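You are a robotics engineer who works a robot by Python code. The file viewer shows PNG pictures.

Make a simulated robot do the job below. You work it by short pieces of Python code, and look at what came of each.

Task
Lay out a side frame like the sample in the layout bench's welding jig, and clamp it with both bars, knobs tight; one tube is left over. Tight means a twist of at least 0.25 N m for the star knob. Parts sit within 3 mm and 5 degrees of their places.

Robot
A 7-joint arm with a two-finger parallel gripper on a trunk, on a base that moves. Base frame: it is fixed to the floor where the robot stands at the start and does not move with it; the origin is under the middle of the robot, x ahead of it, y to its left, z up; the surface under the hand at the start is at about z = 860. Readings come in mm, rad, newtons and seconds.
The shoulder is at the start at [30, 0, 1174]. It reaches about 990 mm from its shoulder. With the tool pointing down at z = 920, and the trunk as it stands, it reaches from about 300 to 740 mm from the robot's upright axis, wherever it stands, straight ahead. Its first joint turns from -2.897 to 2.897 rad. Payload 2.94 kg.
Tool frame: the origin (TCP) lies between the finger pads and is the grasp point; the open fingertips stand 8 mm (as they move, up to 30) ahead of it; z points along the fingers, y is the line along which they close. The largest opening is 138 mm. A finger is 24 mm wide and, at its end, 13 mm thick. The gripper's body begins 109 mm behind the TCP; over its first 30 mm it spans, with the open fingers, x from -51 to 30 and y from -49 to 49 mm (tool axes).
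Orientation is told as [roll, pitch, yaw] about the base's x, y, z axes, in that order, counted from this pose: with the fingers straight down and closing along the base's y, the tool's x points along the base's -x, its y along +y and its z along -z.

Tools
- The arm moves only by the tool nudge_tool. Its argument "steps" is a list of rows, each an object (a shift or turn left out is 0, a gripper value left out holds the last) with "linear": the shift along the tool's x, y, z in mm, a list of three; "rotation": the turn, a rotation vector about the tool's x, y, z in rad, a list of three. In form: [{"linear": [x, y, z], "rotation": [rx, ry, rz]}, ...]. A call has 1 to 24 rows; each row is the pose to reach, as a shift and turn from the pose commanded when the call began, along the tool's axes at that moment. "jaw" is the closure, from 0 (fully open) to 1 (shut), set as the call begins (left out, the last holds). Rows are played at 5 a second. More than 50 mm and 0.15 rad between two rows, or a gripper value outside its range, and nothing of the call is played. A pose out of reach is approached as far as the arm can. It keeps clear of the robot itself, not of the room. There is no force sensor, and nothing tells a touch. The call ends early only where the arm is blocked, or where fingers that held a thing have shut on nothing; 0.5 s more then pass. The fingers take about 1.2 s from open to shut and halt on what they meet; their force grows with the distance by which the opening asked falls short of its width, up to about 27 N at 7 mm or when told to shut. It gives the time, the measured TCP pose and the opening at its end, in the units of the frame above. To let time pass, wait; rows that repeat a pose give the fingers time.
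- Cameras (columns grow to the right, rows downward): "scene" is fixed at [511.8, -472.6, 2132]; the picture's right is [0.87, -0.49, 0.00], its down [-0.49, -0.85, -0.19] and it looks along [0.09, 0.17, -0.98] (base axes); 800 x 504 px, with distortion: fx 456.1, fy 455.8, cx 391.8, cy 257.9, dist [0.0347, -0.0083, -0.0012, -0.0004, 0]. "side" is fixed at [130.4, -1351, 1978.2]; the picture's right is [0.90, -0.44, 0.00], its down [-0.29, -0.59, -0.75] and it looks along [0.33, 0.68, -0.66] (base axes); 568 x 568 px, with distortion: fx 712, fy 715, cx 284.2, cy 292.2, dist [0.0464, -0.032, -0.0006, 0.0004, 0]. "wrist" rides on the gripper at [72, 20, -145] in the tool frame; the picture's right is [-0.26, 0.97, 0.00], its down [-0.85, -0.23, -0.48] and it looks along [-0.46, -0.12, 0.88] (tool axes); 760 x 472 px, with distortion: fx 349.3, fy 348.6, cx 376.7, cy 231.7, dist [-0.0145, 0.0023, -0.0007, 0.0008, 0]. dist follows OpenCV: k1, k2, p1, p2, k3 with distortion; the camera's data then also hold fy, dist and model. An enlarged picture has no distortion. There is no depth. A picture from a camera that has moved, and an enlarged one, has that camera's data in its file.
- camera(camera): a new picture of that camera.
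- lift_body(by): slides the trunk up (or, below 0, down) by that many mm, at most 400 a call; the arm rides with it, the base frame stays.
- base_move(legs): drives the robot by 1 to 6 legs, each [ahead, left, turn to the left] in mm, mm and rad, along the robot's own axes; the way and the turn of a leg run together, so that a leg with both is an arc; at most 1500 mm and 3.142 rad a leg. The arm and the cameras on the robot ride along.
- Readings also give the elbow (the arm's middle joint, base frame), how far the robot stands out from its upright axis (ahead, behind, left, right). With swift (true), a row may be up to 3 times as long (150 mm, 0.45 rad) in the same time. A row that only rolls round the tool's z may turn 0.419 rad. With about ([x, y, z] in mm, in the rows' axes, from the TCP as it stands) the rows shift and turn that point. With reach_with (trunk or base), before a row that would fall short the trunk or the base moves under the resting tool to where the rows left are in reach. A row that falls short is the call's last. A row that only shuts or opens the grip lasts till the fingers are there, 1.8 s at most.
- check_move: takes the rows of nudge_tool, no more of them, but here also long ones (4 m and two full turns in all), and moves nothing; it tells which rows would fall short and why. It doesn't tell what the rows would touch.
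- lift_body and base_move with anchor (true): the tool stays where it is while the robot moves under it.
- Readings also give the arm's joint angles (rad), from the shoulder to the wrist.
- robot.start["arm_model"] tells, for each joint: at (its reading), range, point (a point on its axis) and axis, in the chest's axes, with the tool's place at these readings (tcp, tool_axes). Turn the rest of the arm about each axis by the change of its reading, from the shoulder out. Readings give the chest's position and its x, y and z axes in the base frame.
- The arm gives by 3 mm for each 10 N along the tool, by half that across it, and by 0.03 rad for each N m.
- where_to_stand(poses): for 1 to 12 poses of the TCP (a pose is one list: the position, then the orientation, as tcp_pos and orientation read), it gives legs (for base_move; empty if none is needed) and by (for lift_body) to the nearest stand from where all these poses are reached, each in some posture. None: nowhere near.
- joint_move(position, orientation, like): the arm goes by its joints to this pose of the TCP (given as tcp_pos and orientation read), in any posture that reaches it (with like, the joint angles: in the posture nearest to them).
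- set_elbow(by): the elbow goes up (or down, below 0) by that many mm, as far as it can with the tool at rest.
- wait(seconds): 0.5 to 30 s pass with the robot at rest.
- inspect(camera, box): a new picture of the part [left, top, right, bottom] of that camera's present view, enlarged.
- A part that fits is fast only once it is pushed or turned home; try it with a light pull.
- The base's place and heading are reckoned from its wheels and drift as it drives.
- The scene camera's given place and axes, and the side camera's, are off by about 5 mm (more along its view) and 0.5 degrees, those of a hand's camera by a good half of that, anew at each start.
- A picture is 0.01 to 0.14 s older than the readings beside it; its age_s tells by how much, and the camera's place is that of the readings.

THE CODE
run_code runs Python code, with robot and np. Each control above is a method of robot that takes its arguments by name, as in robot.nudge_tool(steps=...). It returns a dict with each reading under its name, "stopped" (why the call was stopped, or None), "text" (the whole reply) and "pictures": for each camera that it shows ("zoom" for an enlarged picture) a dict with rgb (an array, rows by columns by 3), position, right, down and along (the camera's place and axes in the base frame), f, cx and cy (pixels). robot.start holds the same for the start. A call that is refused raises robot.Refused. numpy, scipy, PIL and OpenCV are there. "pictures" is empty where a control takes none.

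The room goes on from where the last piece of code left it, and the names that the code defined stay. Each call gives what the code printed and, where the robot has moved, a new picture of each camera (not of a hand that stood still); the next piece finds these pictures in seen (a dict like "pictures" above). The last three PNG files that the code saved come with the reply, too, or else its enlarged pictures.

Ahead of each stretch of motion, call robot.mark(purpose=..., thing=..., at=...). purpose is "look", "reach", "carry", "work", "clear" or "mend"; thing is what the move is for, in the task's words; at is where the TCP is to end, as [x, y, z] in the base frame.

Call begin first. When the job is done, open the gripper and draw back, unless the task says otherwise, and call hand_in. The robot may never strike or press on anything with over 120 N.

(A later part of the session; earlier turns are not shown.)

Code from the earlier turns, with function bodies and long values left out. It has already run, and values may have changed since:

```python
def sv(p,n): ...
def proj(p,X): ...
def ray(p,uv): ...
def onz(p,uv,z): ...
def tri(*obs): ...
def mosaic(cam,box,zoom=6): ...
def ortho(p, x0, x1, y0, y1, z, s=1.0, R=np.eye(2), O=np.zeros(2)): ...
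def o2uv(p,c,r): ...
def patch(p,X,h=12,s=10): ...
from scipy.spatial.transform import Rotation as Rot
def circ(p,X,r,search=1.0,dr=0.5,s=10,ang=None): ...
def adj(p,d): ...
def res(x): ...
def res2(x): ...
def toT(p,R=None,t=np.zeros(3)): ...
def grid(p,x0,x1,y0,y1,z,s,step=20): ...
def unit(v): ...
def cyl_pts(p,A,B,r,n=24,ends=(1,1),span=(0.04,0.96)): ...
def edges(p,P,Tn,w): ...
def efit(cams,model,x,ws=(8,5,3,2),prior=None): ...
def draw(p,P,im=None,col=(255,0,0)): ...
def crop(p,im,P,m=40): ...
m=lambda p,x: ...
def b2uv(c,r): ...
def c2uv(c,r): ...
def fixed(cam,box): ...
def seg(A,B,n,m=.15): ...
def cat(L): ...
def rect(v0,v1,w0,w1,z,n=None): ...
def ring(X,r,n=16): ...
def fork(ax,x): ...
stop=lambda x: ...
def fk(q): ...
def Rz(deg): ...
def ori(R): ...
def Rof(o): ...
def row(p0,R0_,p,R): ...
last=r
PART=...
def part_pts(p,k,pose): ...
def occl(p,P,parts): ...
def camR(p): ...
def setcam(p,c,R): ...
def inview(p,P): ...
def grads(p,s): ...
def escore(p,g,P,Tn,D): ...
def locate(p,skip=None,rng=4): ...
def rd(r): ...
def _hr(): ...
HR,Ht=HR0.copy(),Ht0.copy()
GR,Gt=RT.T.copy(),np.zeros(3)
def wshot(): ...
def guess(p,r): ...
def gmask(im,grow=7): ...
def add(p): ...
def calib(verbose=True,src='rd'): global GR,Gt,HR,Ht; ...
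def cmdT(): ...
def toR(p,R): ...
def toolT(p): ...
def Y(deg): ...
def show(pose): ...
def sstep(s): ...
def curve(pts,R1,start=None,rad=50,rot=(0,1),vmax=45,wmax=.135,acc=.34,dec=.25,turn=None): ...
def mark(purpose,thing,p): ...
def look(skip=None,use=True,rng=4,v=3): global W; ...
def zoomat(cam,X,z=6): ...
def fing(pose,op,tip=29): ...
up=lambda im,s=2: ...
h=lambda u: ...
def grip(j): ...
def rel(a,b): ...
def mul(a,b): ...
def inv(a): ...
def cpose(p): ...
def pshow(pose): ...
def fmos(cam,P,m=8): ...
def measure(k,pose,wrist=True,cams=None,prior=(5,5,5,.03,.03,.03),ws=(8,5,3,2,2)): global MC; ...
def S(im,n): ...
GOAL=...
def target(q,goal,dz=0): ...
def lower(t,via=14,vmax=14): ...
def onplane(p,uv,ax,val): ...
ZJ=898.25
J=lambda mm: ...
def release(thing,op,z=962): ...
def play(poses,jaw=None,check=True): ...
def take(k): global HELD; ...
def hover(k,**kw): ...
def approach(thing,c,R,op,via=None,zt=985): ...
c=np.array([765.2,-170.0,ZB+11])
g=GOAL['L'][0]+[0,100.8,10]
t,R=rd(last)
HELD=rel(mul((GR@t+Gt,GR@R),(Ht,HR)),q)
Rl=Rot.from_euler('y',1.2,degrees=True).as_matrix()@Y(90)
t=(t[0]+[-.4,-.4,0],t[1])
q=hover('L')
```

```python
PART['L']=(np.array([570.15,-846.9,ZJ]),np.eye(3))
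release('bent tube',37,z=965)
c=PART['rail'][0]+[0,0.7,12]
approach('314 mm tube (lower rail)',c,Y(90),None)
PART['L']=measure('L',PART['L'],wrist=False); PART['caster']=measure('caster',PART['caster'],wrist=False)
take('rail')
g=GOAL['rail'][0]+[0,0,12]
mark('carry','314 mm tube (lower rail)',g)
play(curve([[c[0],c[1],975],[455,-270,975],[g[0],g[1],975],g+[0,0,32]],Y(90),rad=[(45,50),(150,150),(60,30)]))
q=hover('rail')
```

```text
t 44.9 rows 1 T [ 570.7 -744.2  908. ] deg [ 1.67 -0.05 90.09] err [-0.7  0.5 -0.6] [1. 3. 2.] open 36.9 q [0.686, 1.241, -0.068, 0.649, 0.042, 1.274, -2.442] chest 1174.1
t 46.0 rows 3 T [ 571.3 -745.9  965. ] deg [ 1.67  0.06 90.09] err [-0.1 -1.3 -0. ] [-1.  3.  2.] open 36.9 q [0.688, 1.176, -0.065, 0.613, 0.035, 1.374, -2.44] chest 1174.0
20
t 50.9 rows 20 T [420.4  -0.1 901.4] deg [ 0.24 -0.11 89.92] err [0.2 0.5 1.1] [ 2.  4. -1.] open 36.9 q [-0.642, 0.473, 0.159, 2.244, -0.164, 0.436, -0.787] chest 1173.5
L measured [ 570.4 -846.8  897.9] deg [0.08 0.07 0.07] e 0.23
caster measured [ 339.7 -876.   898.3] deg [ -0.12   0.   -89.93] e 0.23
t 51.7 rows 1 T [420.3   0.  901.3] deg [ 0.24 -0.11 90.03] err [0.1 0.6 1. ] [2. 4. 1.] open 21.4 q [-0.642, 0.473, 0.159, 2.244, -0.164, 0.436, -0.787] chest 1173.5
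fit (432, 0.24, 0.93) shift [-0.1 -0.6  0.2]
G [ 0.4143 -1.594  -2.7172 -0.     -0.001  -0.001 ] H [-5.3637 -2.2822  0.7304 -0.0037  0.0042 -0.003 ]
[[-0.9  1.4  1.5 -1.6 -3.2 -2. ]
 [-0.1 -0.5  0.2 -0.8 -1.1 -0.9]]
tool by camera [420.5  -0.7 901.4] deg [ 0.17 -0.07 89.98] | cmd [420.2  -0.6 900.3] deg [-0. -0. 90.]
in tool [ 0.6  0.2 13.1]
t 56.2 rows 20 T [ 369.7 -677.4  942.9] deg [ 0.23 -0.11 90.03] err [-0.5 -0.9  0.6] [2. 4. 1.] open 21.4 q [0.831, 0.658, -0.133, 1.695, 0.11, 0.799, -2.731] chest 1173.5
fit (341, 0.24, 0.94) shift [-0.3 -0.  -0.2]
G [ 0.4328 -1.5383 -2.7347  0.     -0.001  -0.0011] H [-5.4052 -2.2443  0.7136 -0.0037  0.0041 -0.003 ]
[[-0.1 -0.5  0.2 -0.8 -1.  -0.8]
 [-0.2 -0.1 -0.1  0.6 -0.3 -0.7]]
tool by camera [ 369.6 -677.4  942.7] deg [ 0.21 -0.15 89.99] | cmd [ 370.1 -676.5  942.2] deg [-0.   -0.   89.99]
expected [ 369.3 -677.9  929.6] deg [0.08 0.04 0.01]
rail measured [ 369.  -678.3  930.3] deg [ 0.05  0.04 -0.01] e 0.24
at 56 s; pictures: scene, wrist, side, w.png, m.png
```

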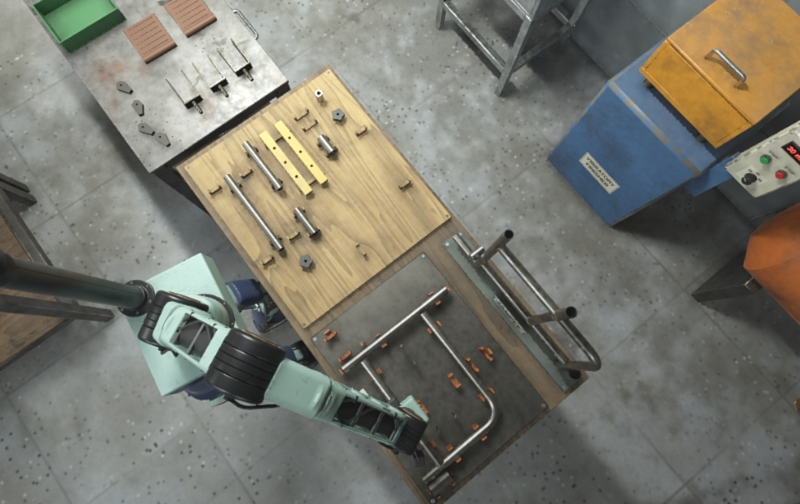

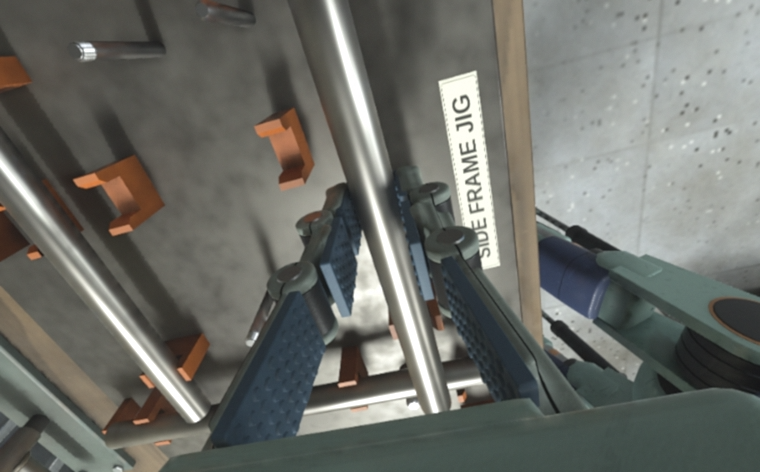

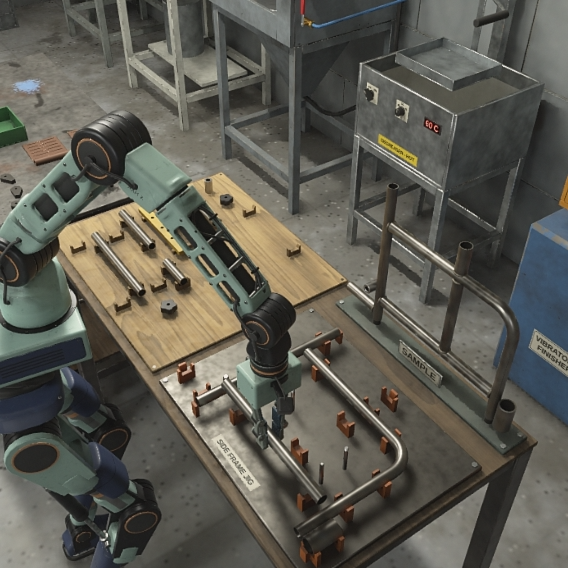

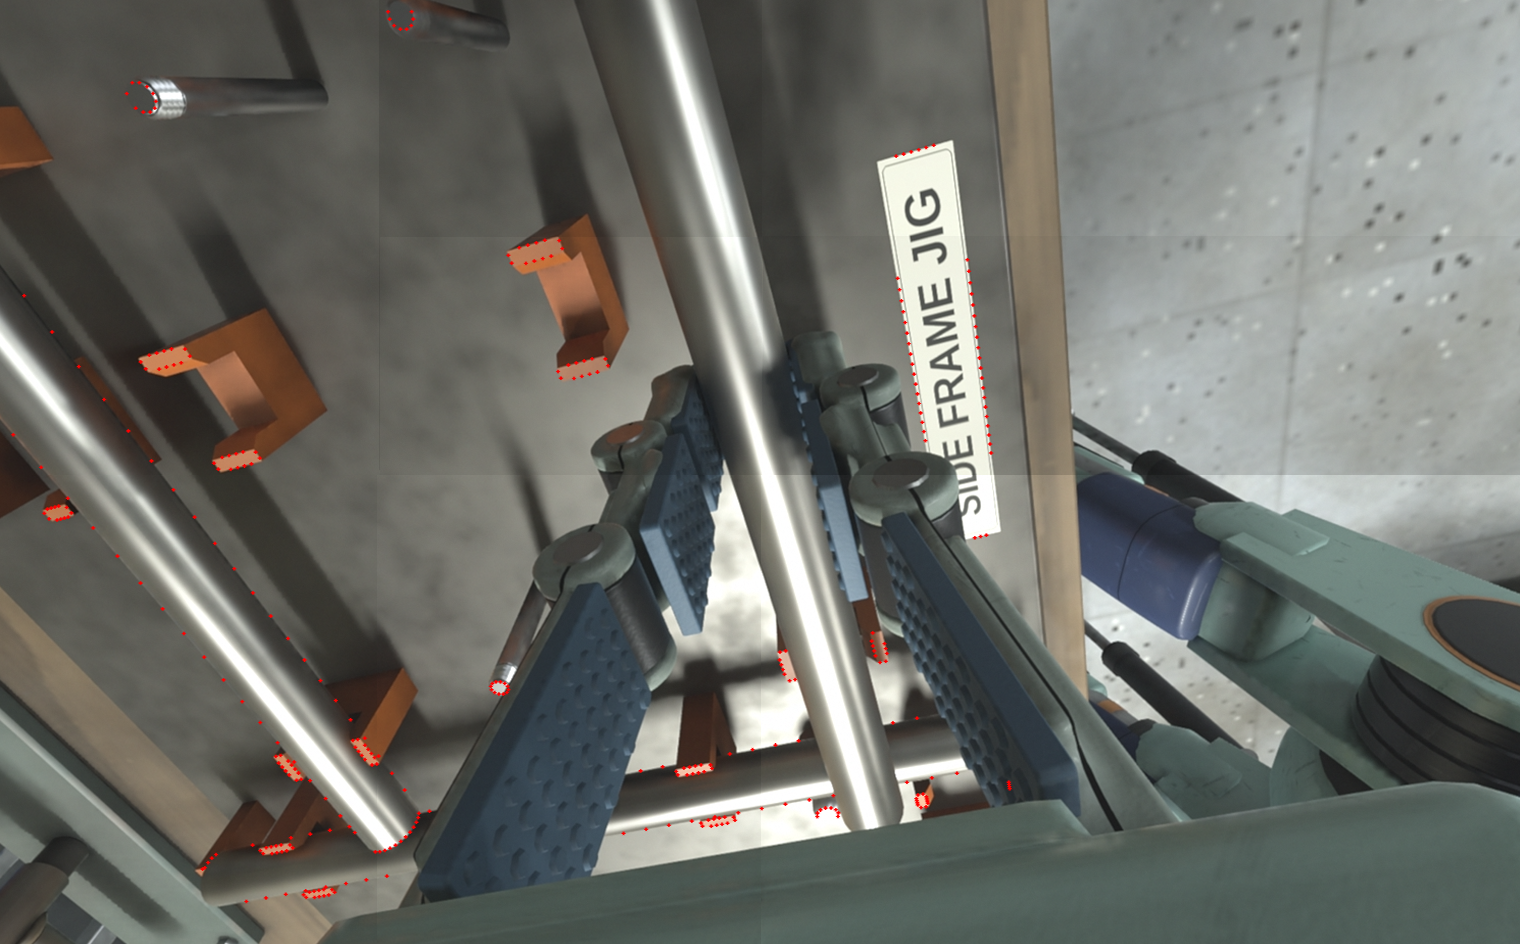

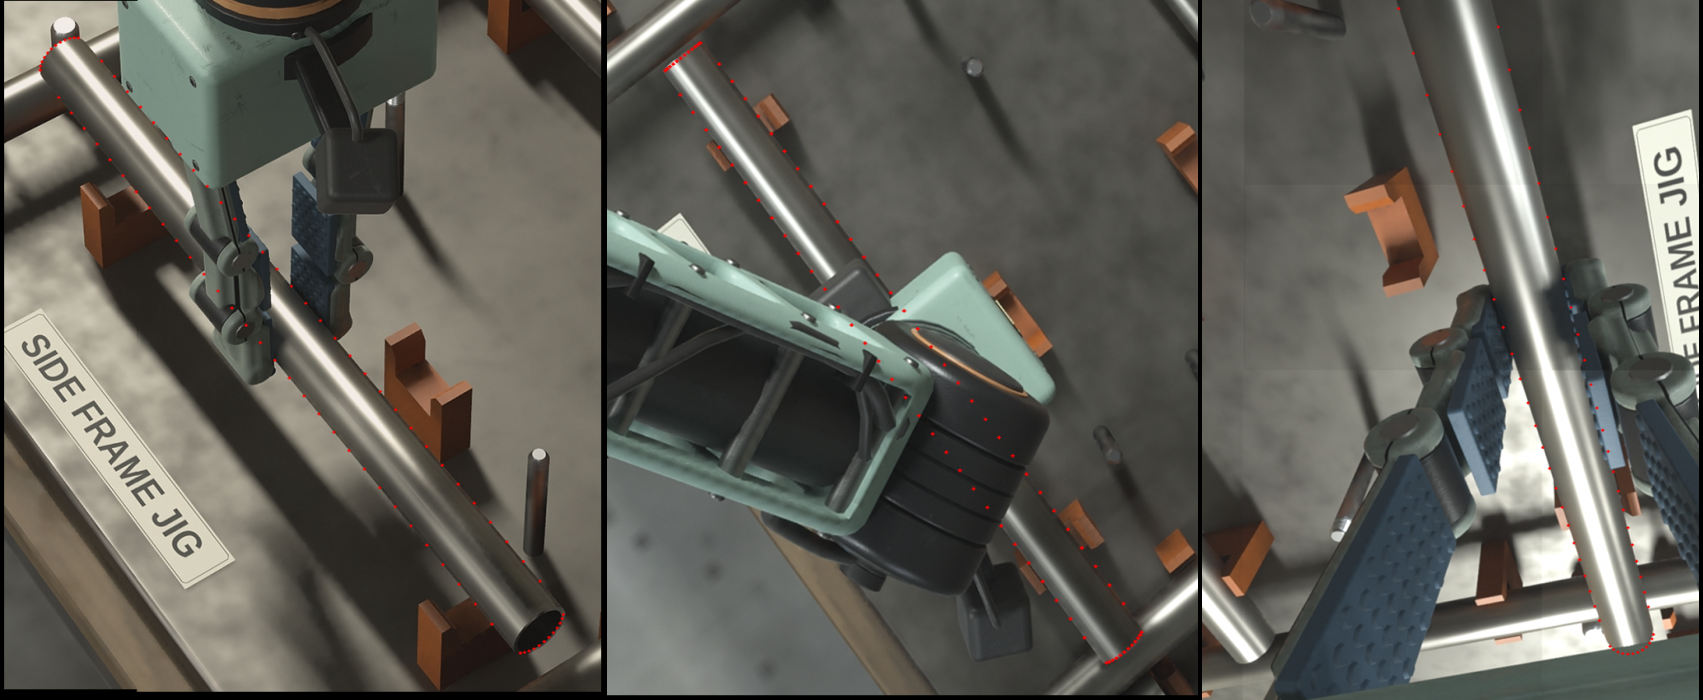

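```python
t=target(q,GOAL['rail'],-.6); t=(t[0]+[-.4,0,0],t[1]); print(show(t))
lower(t,via=16); q=hover('rail')
import os
def keep(*names):
    for n in ('w.png','m.png'):
        if n not in names and os.path.exists(n): os.remove(n)
keep('m.png')
```

```text
[ 370.9 -674.7  909.5] deg [-0.04  0.05 90.  ]
t 57.1 rows 4 T [ 370.4 -674.7  911.2] deg [ 0.23 -0.12 89.91] err [-0.5  0.   1.7] [ 3.  5. -2.] open 21.4 q [0.834, 0.714, -0.119, 1.705, 0.113, 0.733, -2.73] chest 1173.6
fit (223, 0.24, 0.97) shift [ 0.4 -0.5  1.3]
G [ 0.4205 -1.7281 -2.698  -0.0001 -0.001  -0.001 ] H [-5.3291 -2.2611  0.7175 -0.0037  0.0041 -0.0029]
[[-0.3  0.  -0.3  0.7 -0.3 -0.8]
 [ 0.3 -0.4  1.2 -0.2 -0.4  0.9]]
tool by camera [ 370.8 -675.1  912.5] deg [ 0.21 -0.1  89.98] | cmd [ 371.  -674.7  909.6] deg [-0.04  0.05 90.01]
expected [ 370.5 -675.7  899.4] deg [ 0.04  0.04 -0.01]
rail measured [ 370.3 -676.4  899.4] deg [0.23 0.04 0.03] e 0.26
at 57 s; pictures: scene, wrist, side, m.png
```

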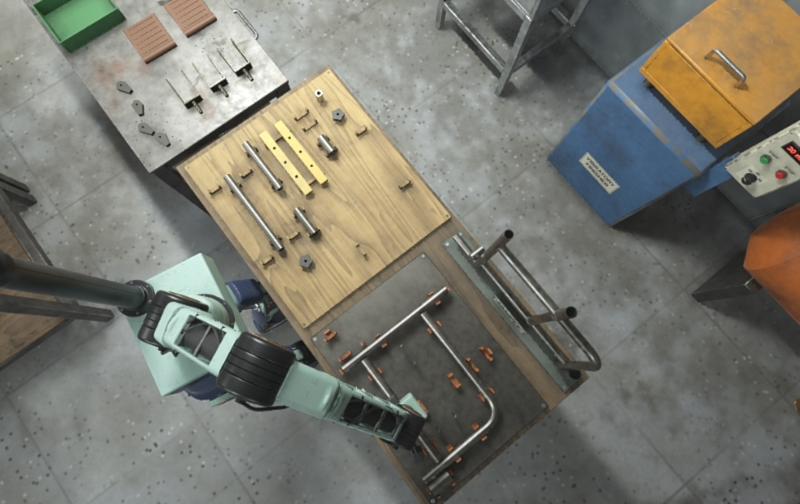

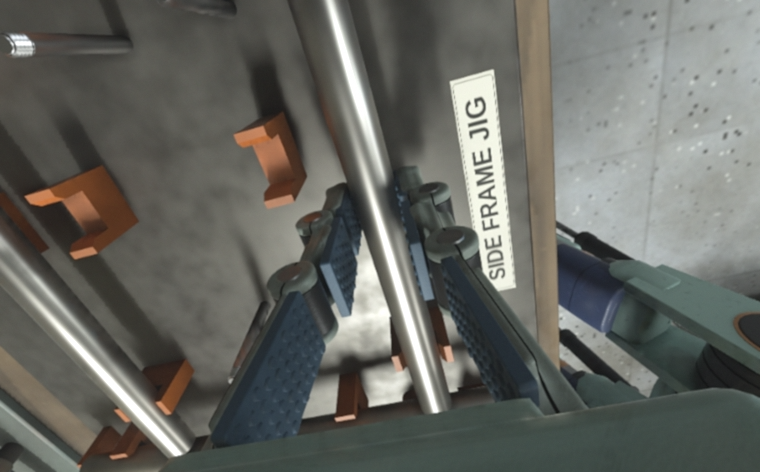

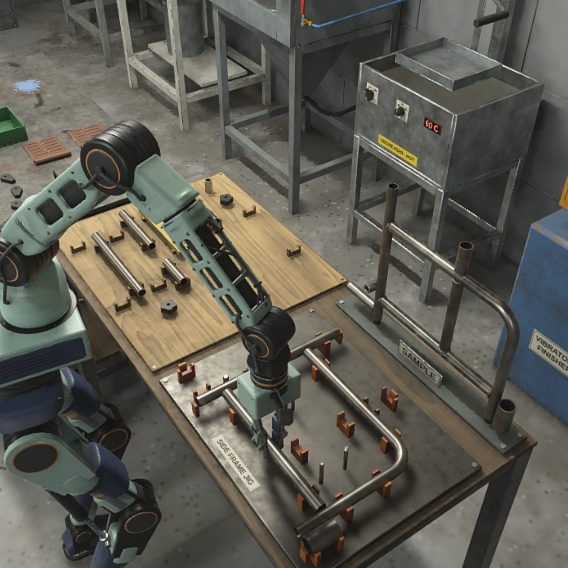

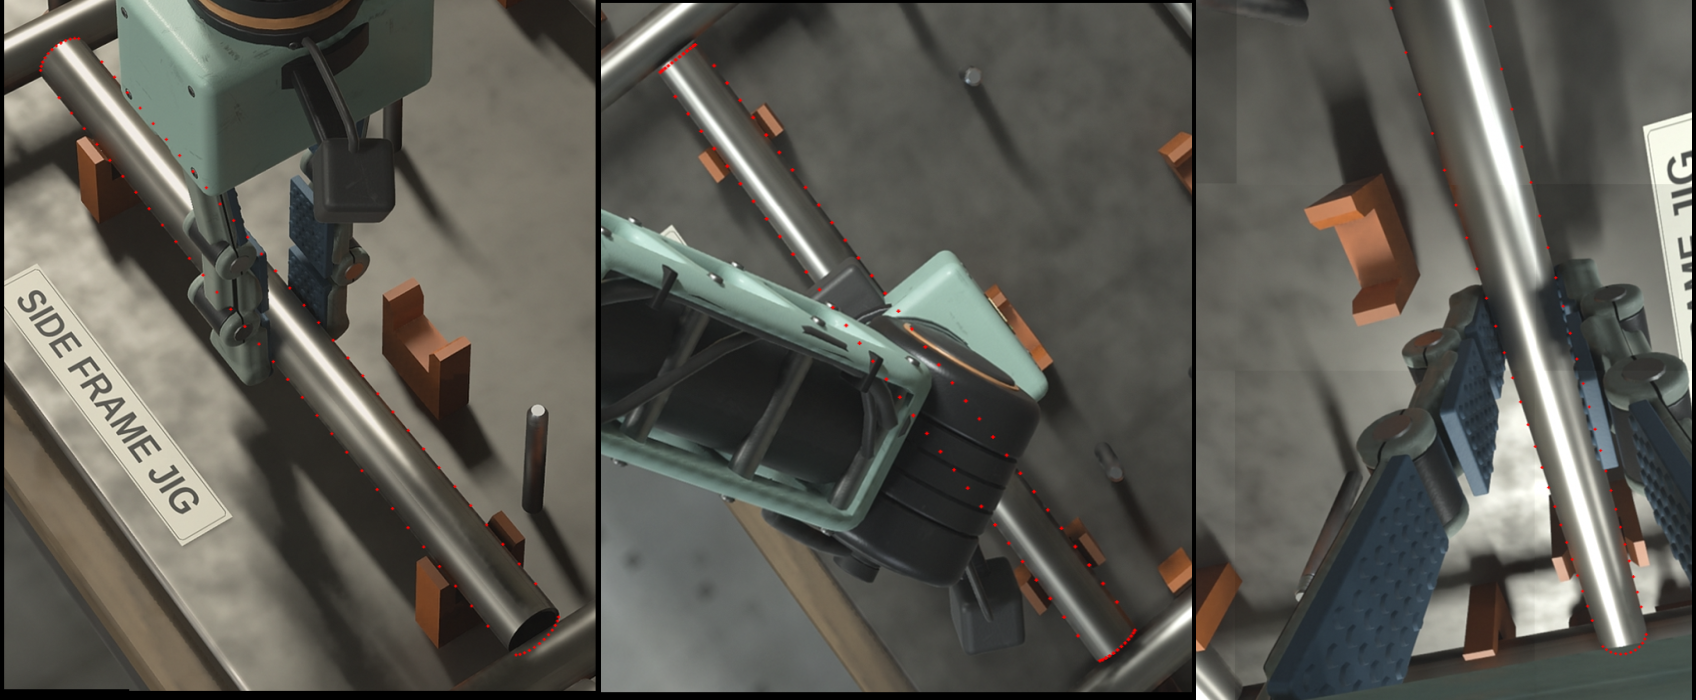

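```python
PART['rail']=GOAL['rail']
release('314 mm tube (lower rail)',37,z=965)
c=PART['brace'][0]+[0,0.3,12]
approach('174 mm tube (upright)',c,Y(90),None,via=(455,-270))
PART['rail']=measure('rail',PART['rail'],wrist=False)
take('brace')
g=GOAL['brace'][0]+[0,0,12]
mark('carry','174 mm tube (upright)',g)
play(curve([[c[0],c[1],975],[g[0],g[1],975],g+[0.5,0.5,32]],Y(0),rad=[(45,50),(40,30)],rot=(.1,.88),vmax=48))
q=hover('brace'); keep('m.png')
```

```text
t 57.9 rows 1 T [ 370.6 -675.9  908.8] deg [ 0.23 -0.11 89.92] err [-0.4 -1.2 -0.8] [ 3.  5. -2.] open 37.0 q [0.836, 0.716, -0.119, 1.707, 0.113, 0.731, -2.73] chest 1173.5
t 59.0 rows 3 T [ 368.7 -672.5  966.4] deg [-0.06  0.18 90.04] err [-2.3  2.2  1.4] [-2. -0.  0.] open 37.0 q [0.812, 0.613, -0.152, 1.7, 0.117, 0.836, -2.733] chest 1173.9
21
t 63.5 rows 21 T [469.8  98.8 900.2] deg [ 0.06  0.18 90.04] err [-0.4 -0.2 -0.1] [-3.  1.  1.] open 37.0 q [-0.73, 0.653, 0.206, 1.89, -0.213, 0.621, -0.651] chest 1174.0
rail measured [ 370.3 -676.2  898.6] deg [0.17 0.   0.05] e 0.24
t 64.3 rows 1 T [469.7  98.7 900.5] deg [ 0.06  0.06 90.04] err [-0.5 -0.3  0.2] [-1.  1.  1.] open 21.2 q [-0.731, 0.653, 0.206, 1.892, -0.213, 0.621, -0.651] chest 1174.1
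fit (413, 0.25, 0.89) shift [-0.5  0.5 -0.5]
G [ 0.3008 -1.8094 -2.7473 -0.0002 -0.0009 -0.0009] H [-5.3715 -2.2651  0.7118 -0.0037  0.004  -0.0028]
[[ 0.3 -0.4  1.2 -0.2 -0.4  1. ]
 [-0.5  0.5 -0.5  0.3  0.  -0.7]]
tool by camera [469.2  99.3 900. ] deg [ 0.06  0.05 90.  ] | cmd [470.1  99.  900.2] deg [ 0.  0. 90.]
in tool [ 0.5 -1.  11.7]
t 69.0 rows 21 T [ 468.9 -704.9  942.1] deg [0.16 0.06 0.03] err [-1.8  1.1 -0.1] [3. 1. 0.] open 21.2 q [0.618, 0.859, -0.304, 1.349, 0.276, 0.977, -1.126] chest 1174.3
fit (409, 0.25, 0.94) shift [-0.3 -0.6 -0.6]
G [-0.0283 -1.7652 -2.7059 -0.0001 -0.0007 -0.0009] H [-5.39   -2.3581  0.6838 -0.0034  0.004  -0.0029]
[[-0.5  0.5 -0.4  0.3  0.1 -0.7]
 [-0.2 -0.5 -0.6 -1.6  0.6  0.3]]
tool by camera [ 468.4 -705.6  941.4] deg [0.07 0.11 0.05] | cmd [ 470.6 -706.   942.1] deg [ 0.    0.01 -0.  ]
expected [ 467.8 -706.7  929.7] deg [ -0.06  -0.   -89.95]
brace measured [ 468.4 -705.4  929.4] deg [ -0.01  -0.   -89.99] e 0.24
at 69 s; pictures: scene, wrist, side, m.png
```

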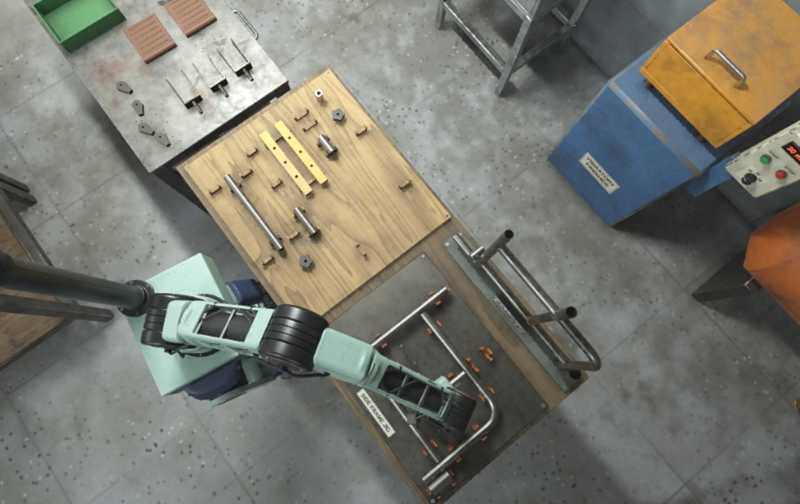

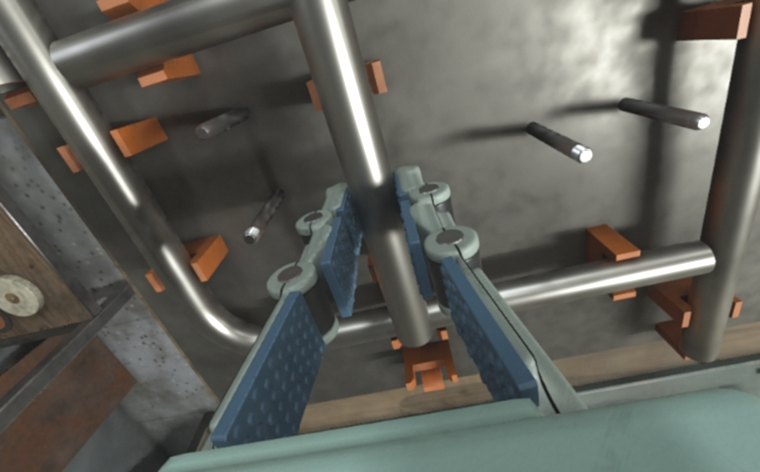

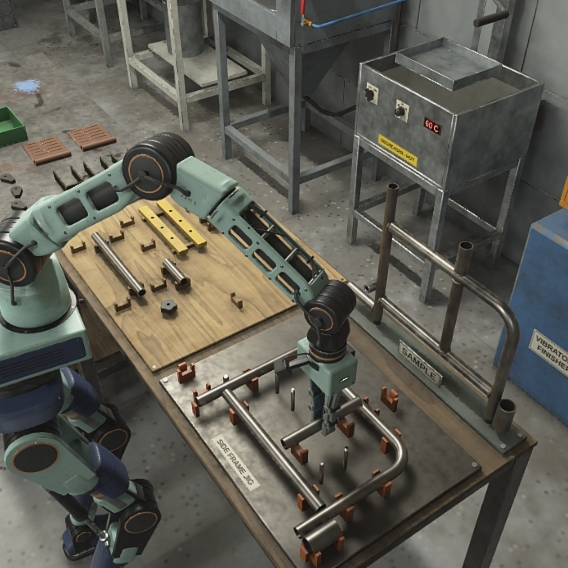

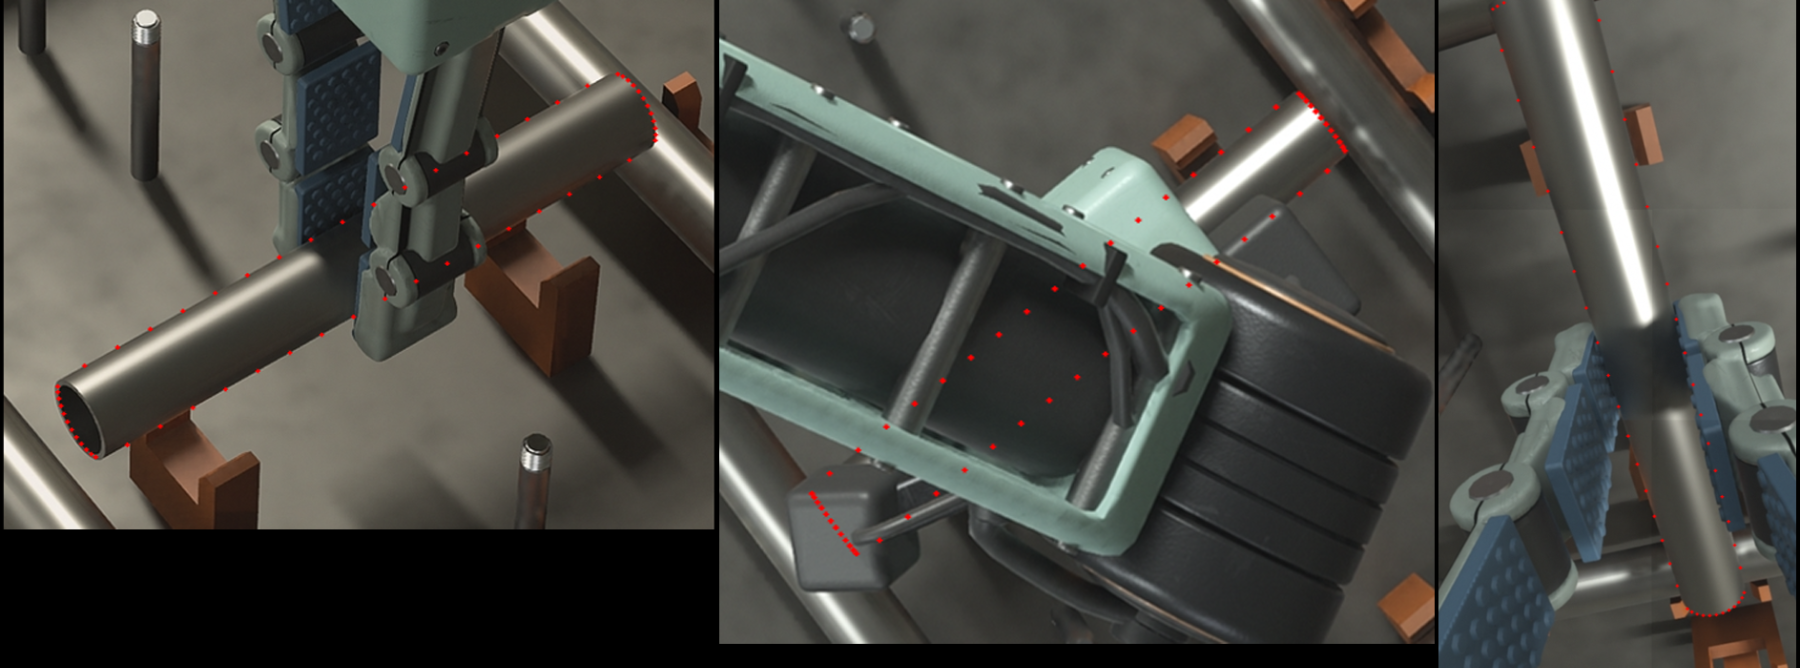

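```python
def target2(q,goal,dz=0,k=.45):
    t=target(q,goal,dz); e=toolT(W)[0]-cmdT()[0]; return t[0]+k*e,t[1]
t=target2(q,GOAL['brace'],-.8); print(show(t))
lower(t,via=16); q=hover('brace'); keep('m.png')
```

```text
[ 471.4 -706.9  909.8] deg [ 0.01  0.   -0.01]
t 70.1 rows 4 T [ 469.4 -707.6  909.4] deg [0.16 0.07 0.03] err [-2.  -0.7 -0.4] [3. 1. 1.] open 21.2 q [0.628, 0.915, -0.29, 1.342, 0.283, 0.929, -1.131] chest 1174.4
fit (281, 0.24, 0.89) shift [-0.1  0.6  0.7]
G [-0.1653 -1.7864 -2.6148 -0.0002 -0.0006 -0.0009] H [-5.3312 -2.3248  0.6874 -0.0032  0.004  -0.0029]
[[-0.2 -0.6 -0.6 -1.3  0.5  0.3]
 [-0.1  0.5  0.6 -1.   0.6  0.7]]
tool by camera [ 469.2 -707.2  910.1] deg [0.1  0.12 0.07] | cmd [ 471.4 -706.9  909.9] deg [ 0.    0.01 -0.01]
expected [ 468.6 -708.3  898.4] deg [ -0.07   0.02 -89.93]
brace measured [ 469.1 -707.   898.3] deg [  0.01   0.02 -89.99] e 0.27
at 70 s; pictures: scene, wrist, side, m.png
```

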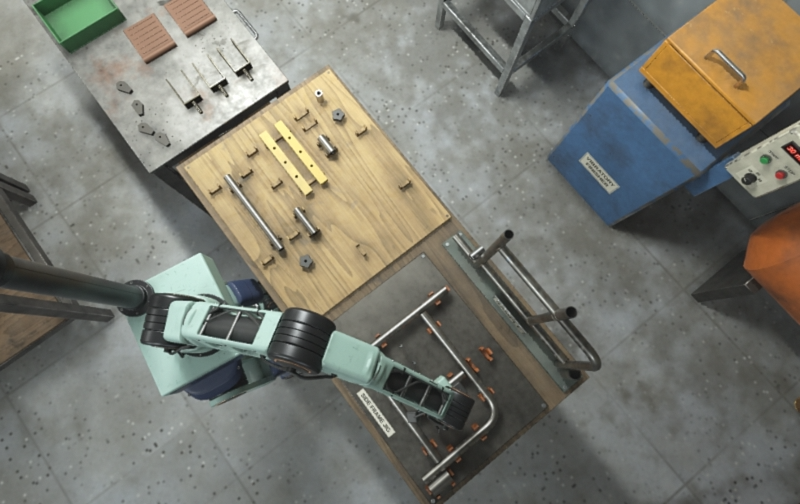

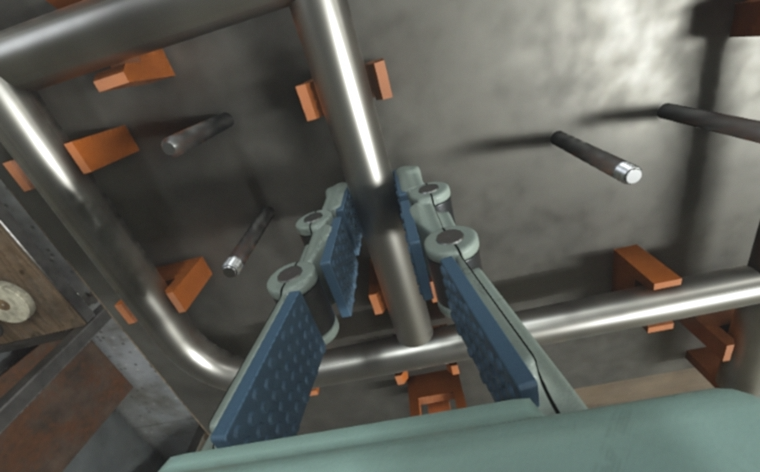

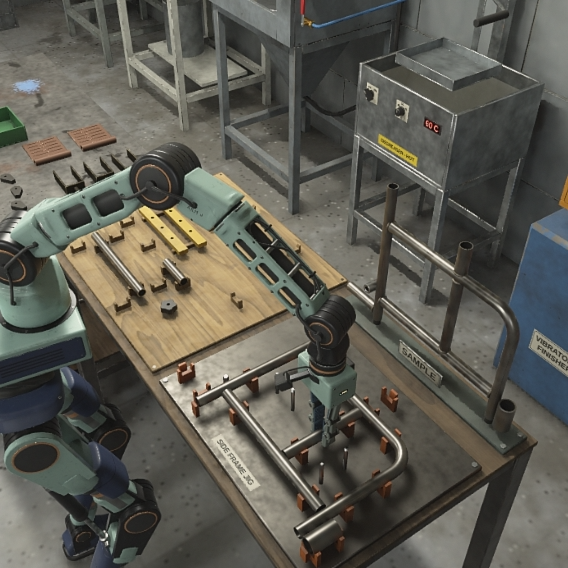

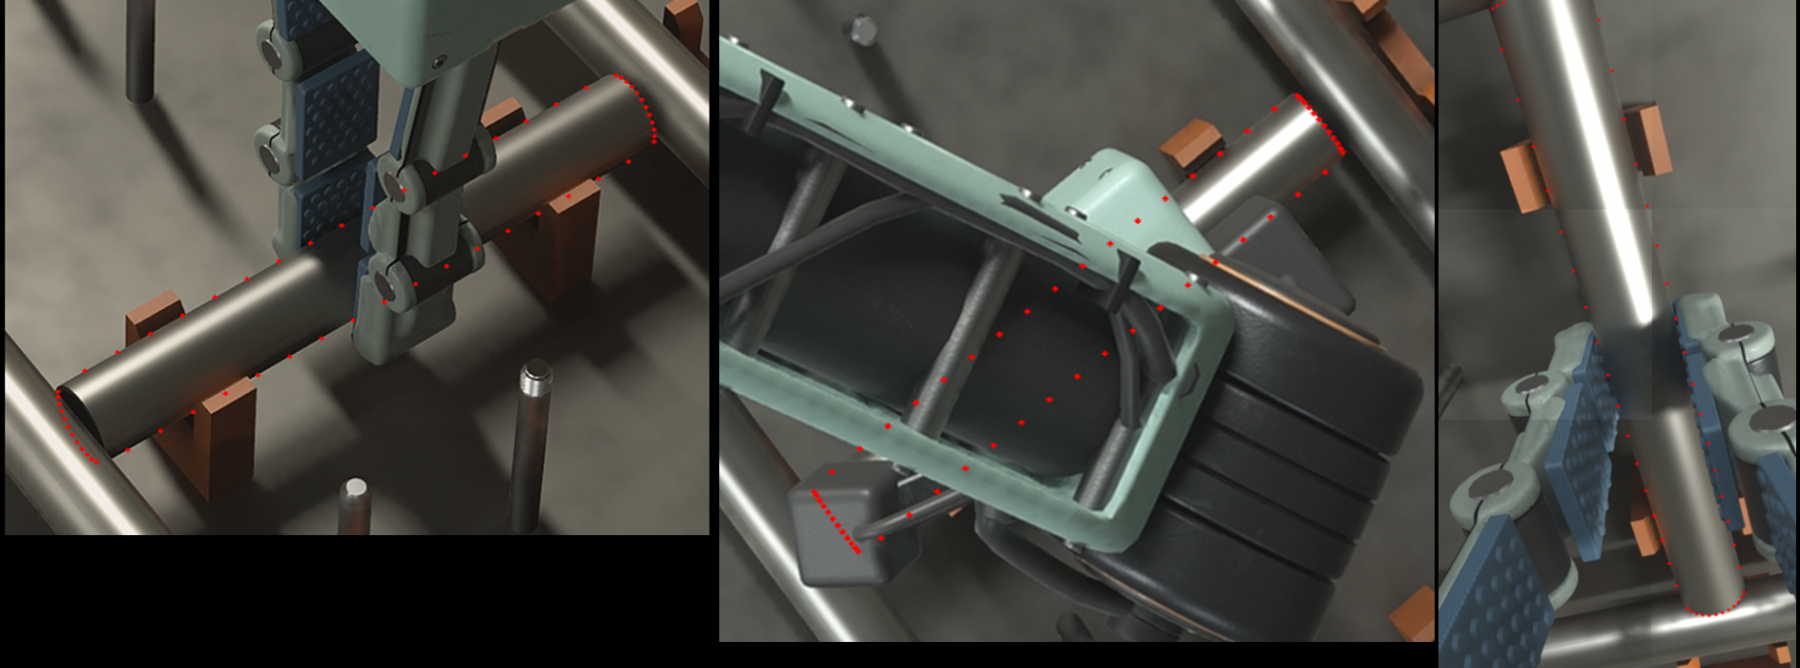

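```python
GOAL['socket'][0][0]=612.0; GOAL['lever'][0][1]=-449.8
release('174 mm tube (upright)',42,z=965)
c=PART['socket'][0]+[0,0.5,12]
approach('short tube (armrest socket)',c,Y(90),None)
PART['brace']=measure('brace',PART['brace'],wrist=False)
take('socket')
g=GOAL['socket'][0]+[0,0,12]
mark('carry','short tube (armrest socket)',g)
play(curve([[c[0],c[1],970],[610,-330,972],[g[0],g[1],972],g+[1,0.5,33]],Y(0),rad=[(45,50),(150,150),(40,28)],rot=(.1,.88),vmax=48))
q=hover('socket'); keep('m.png')
```

```text
t 70.9 rows 1 T [ 469.8 -708.3  909.5] deg [0.16 0.08 0.03] err [-1.6 -1.4 -0.4] [3. 1. 1.] open 42.1 q [0.628, 0.915, -0.288, 1.342, 0.284, 0.927, -1.131] chest 1174.3
t 72.1 rows 3 T [ 471.2 -707.8  964.5] deg [0.16 0.08 0.03] err [-0.2 -0.9 -0.5] [3. 1. 1.] open 42.1 q [0.62, 0.833, -0.302, 1.321, 0.258, 1.028, -1.112] chest 1174.3
20
t 76.6 rows 20 T [656.8  38.2 899.1] deg [ 0.08 -0.1  89.75] err [ 1.6 -1.  -1.2] [ 2.  1. -4.] open 42.1 q [-0.513, 0.897, 0.134, 1.379, -0.133, 0.874, -1.033] chest 1174.0
brace measured [ 468.1 -706.3  897. ] deg [  3.44   0.08 -92.05] e 0.37
t 77.5 rows 1 T [656.8  38.1 899.5] deg [-0.03 -0.1  89.75] err [ 1.6 -1.1 -0.8] [ 2. -1. -4.] open 25.0 q [-0.513, 0.895, 0.134, 1.381, -0.133, 0.873, -1.033] chest 1174.0
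fit (305, 0.24, 0.97) shift [-0.3 -0.9  0.6]
G [-0.16   -1.7743 -2.6011 -0.0001 -0.0005 -0.0009] H [-5.3154 -2.2696  0.6376 -0.0033  0.0039 -0.003 ]
[[-0.   0.5  0.6 -1.1  0.7  0.6]
 [-0.3 -0.8  0.5  1.4  1.   1.3]]
tool by camera [656.3  37.5 900.1] deg [ 0.03 -0.18 89.83] | cmd [655.2  39.1 900.3] deg [ 0. -0. 90.]
in tool [-1.2  1.1 11.8]
t 82.1 rows 20 T [ 611.2 -706.6  942.9] deg [-0.18 -0.09  0.08] err [-1.8 -0.6 -0.3] [-3. -2.  1.] open 25.0 q [0.546, 1.169, -0.26, 0.705, 0.248, 1.285, -0.869] chest 1173.4
fit (168, 0.02, 0.98) shift [-0.4 -0.2  1. ]
G [-0.0354 -1.9362 -2.6571 -0.0003 -0.0007 -0.001 ] H [-5.3246 -2.3081  0.6442 -0.0034  0.0038 -0.003 ]
[[-0.3 -0.8  0.5  1.4  1.1  1.4]
 [-0.3 -0.2  0.9 -0.3 -1.4 -1.4]]
tool by camera [ 611.1 -707.   944.1] deg [-0.21 -0.18  0.  ] | cmd [ 613.  -706.   943.4] deg [-0.01 -0.01 -0.  ]
expected [ 612.3 -705.9  932.2] deg [ -0.    -0.23 -89.83]
socket measured [ 613.  -706.8  931.8] deg [ -1.87  -0.22 -89.49] e 0.45
at 82 s; pictures: scene, wrist, side, m.png
```

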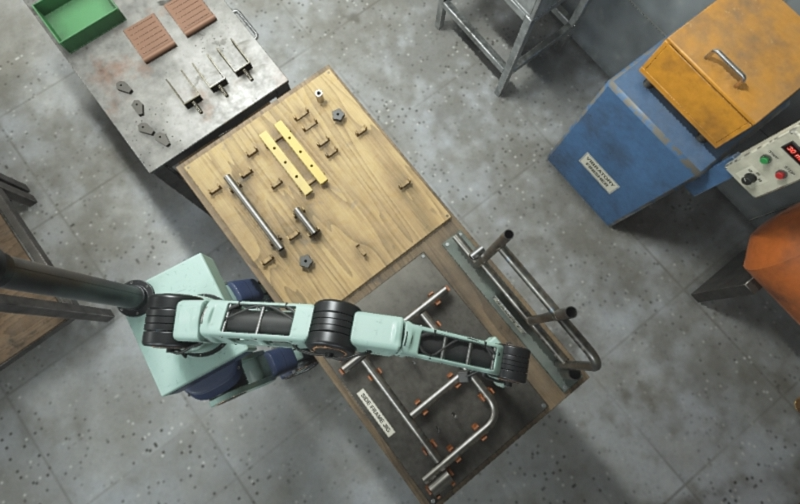

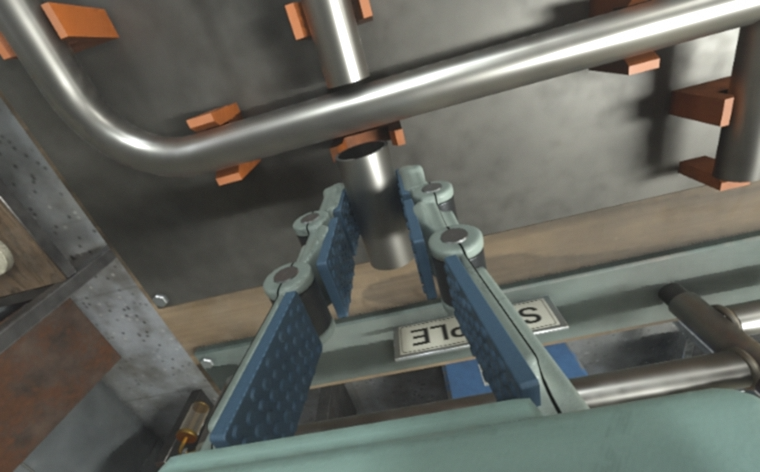

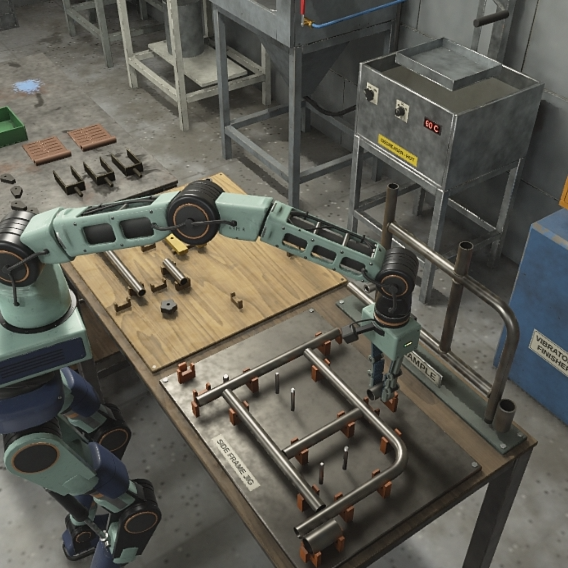

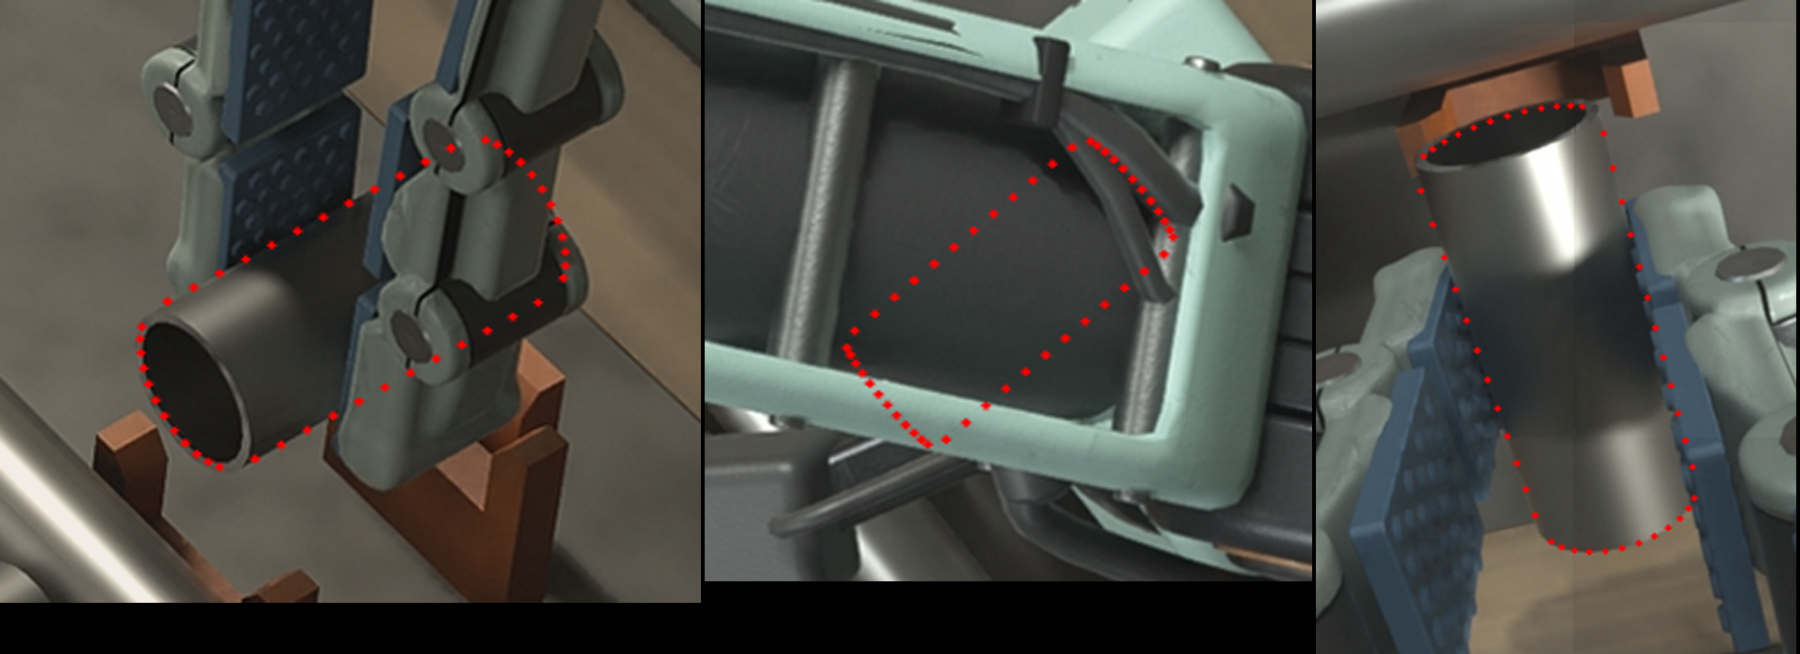

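```python
q=measure('socket',mul(cpose(W),HELD),cams=[MC[0],W],prior=(5,5,5,.003,.003,.003),ws=(5,3,2,2))
PART['brace']=measure('brace',(np.array([469.1,-706.8,ZJ]),Rz(-90)),ws=(4,3,2,2))
```

```text
socket measured [ 612.6 -707.   932.4] deg [ -1.82  -0.21 -88.88] e 0.27
brace measured [ 469.4 -706.9  898.1] deg [  0.1   -0.   -90.03] e 0.24
at 82 s; pictures: m.png
```

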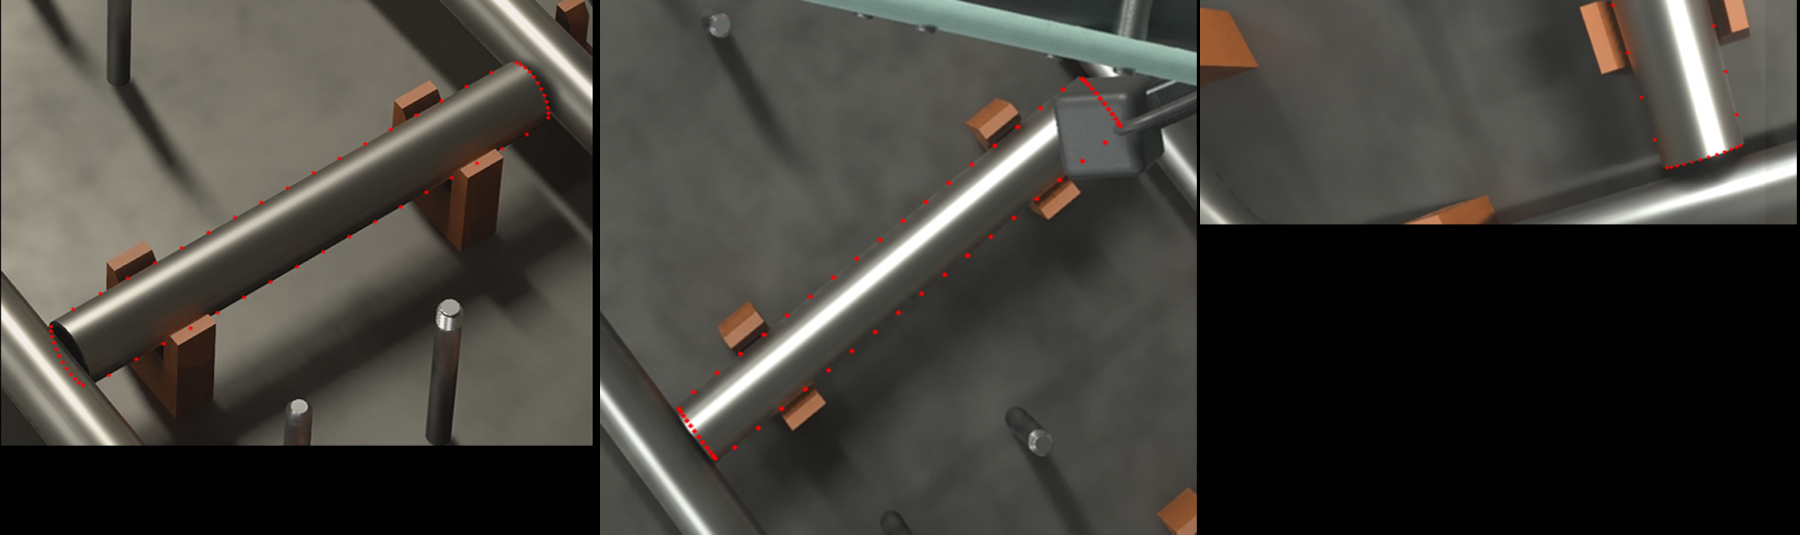

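```python
q=(np.array([612.4,-706.9,932.2]),mul(cpose(W),HELD)[1])
t=target2(q,GOAL['socket'],-.8,k=.25); print(show(t))
lower(t,via=16); q=hover('socket',ws=(4,3,2,2),prior=(5,5,5,.001,.001,.001)); keep('m.png')
```

```text
[ 612.1 -705.9  908.8] deg [ 0.22 -0.01 -0.18]
t 83.4 rows 5 T [ 610.9 -706.2  910.1] deg [-0.19 -0.21  0.08] err [-1.2 -0.3  1.3] [-7. -4.  4.] open 25.0 q [0.546, 1.208, -0.253, 0.728, 0.25, 1.223, -0.873] chest 1173.5
fit (144, 0.21, 0.99) shift [0.2 0.  0.4]
G [-0.0332 -1.9737 -2.6288 -0.0003 -0.0007 -0.001 ] H [-5.3368 -2.2927  0.6509 -0.0034  0.0038 -0.0029]
[[-0.3 -0.2  0.9 -0.3 -1.4 -1.3]
 [ 0.2  0.   0.3 -0.   0.5 -1.1]]
tool by camera [ 611.  -706.3  910.4] deg [-0.19 -0.18  0.02] | cmd [ 612.1 -705.9  908.9] deg [ 0.22 -0.01 -0.18]
expected [ 612.3 -705.2  898.6] deg [  0.    -0.21 -89.81]
socket measured [ 612.  -706.1  898.8] deg [  0.01  -0.21 -89.83] e 0.51
at 83 s; pictures: scene, wrist, side, m.png
```

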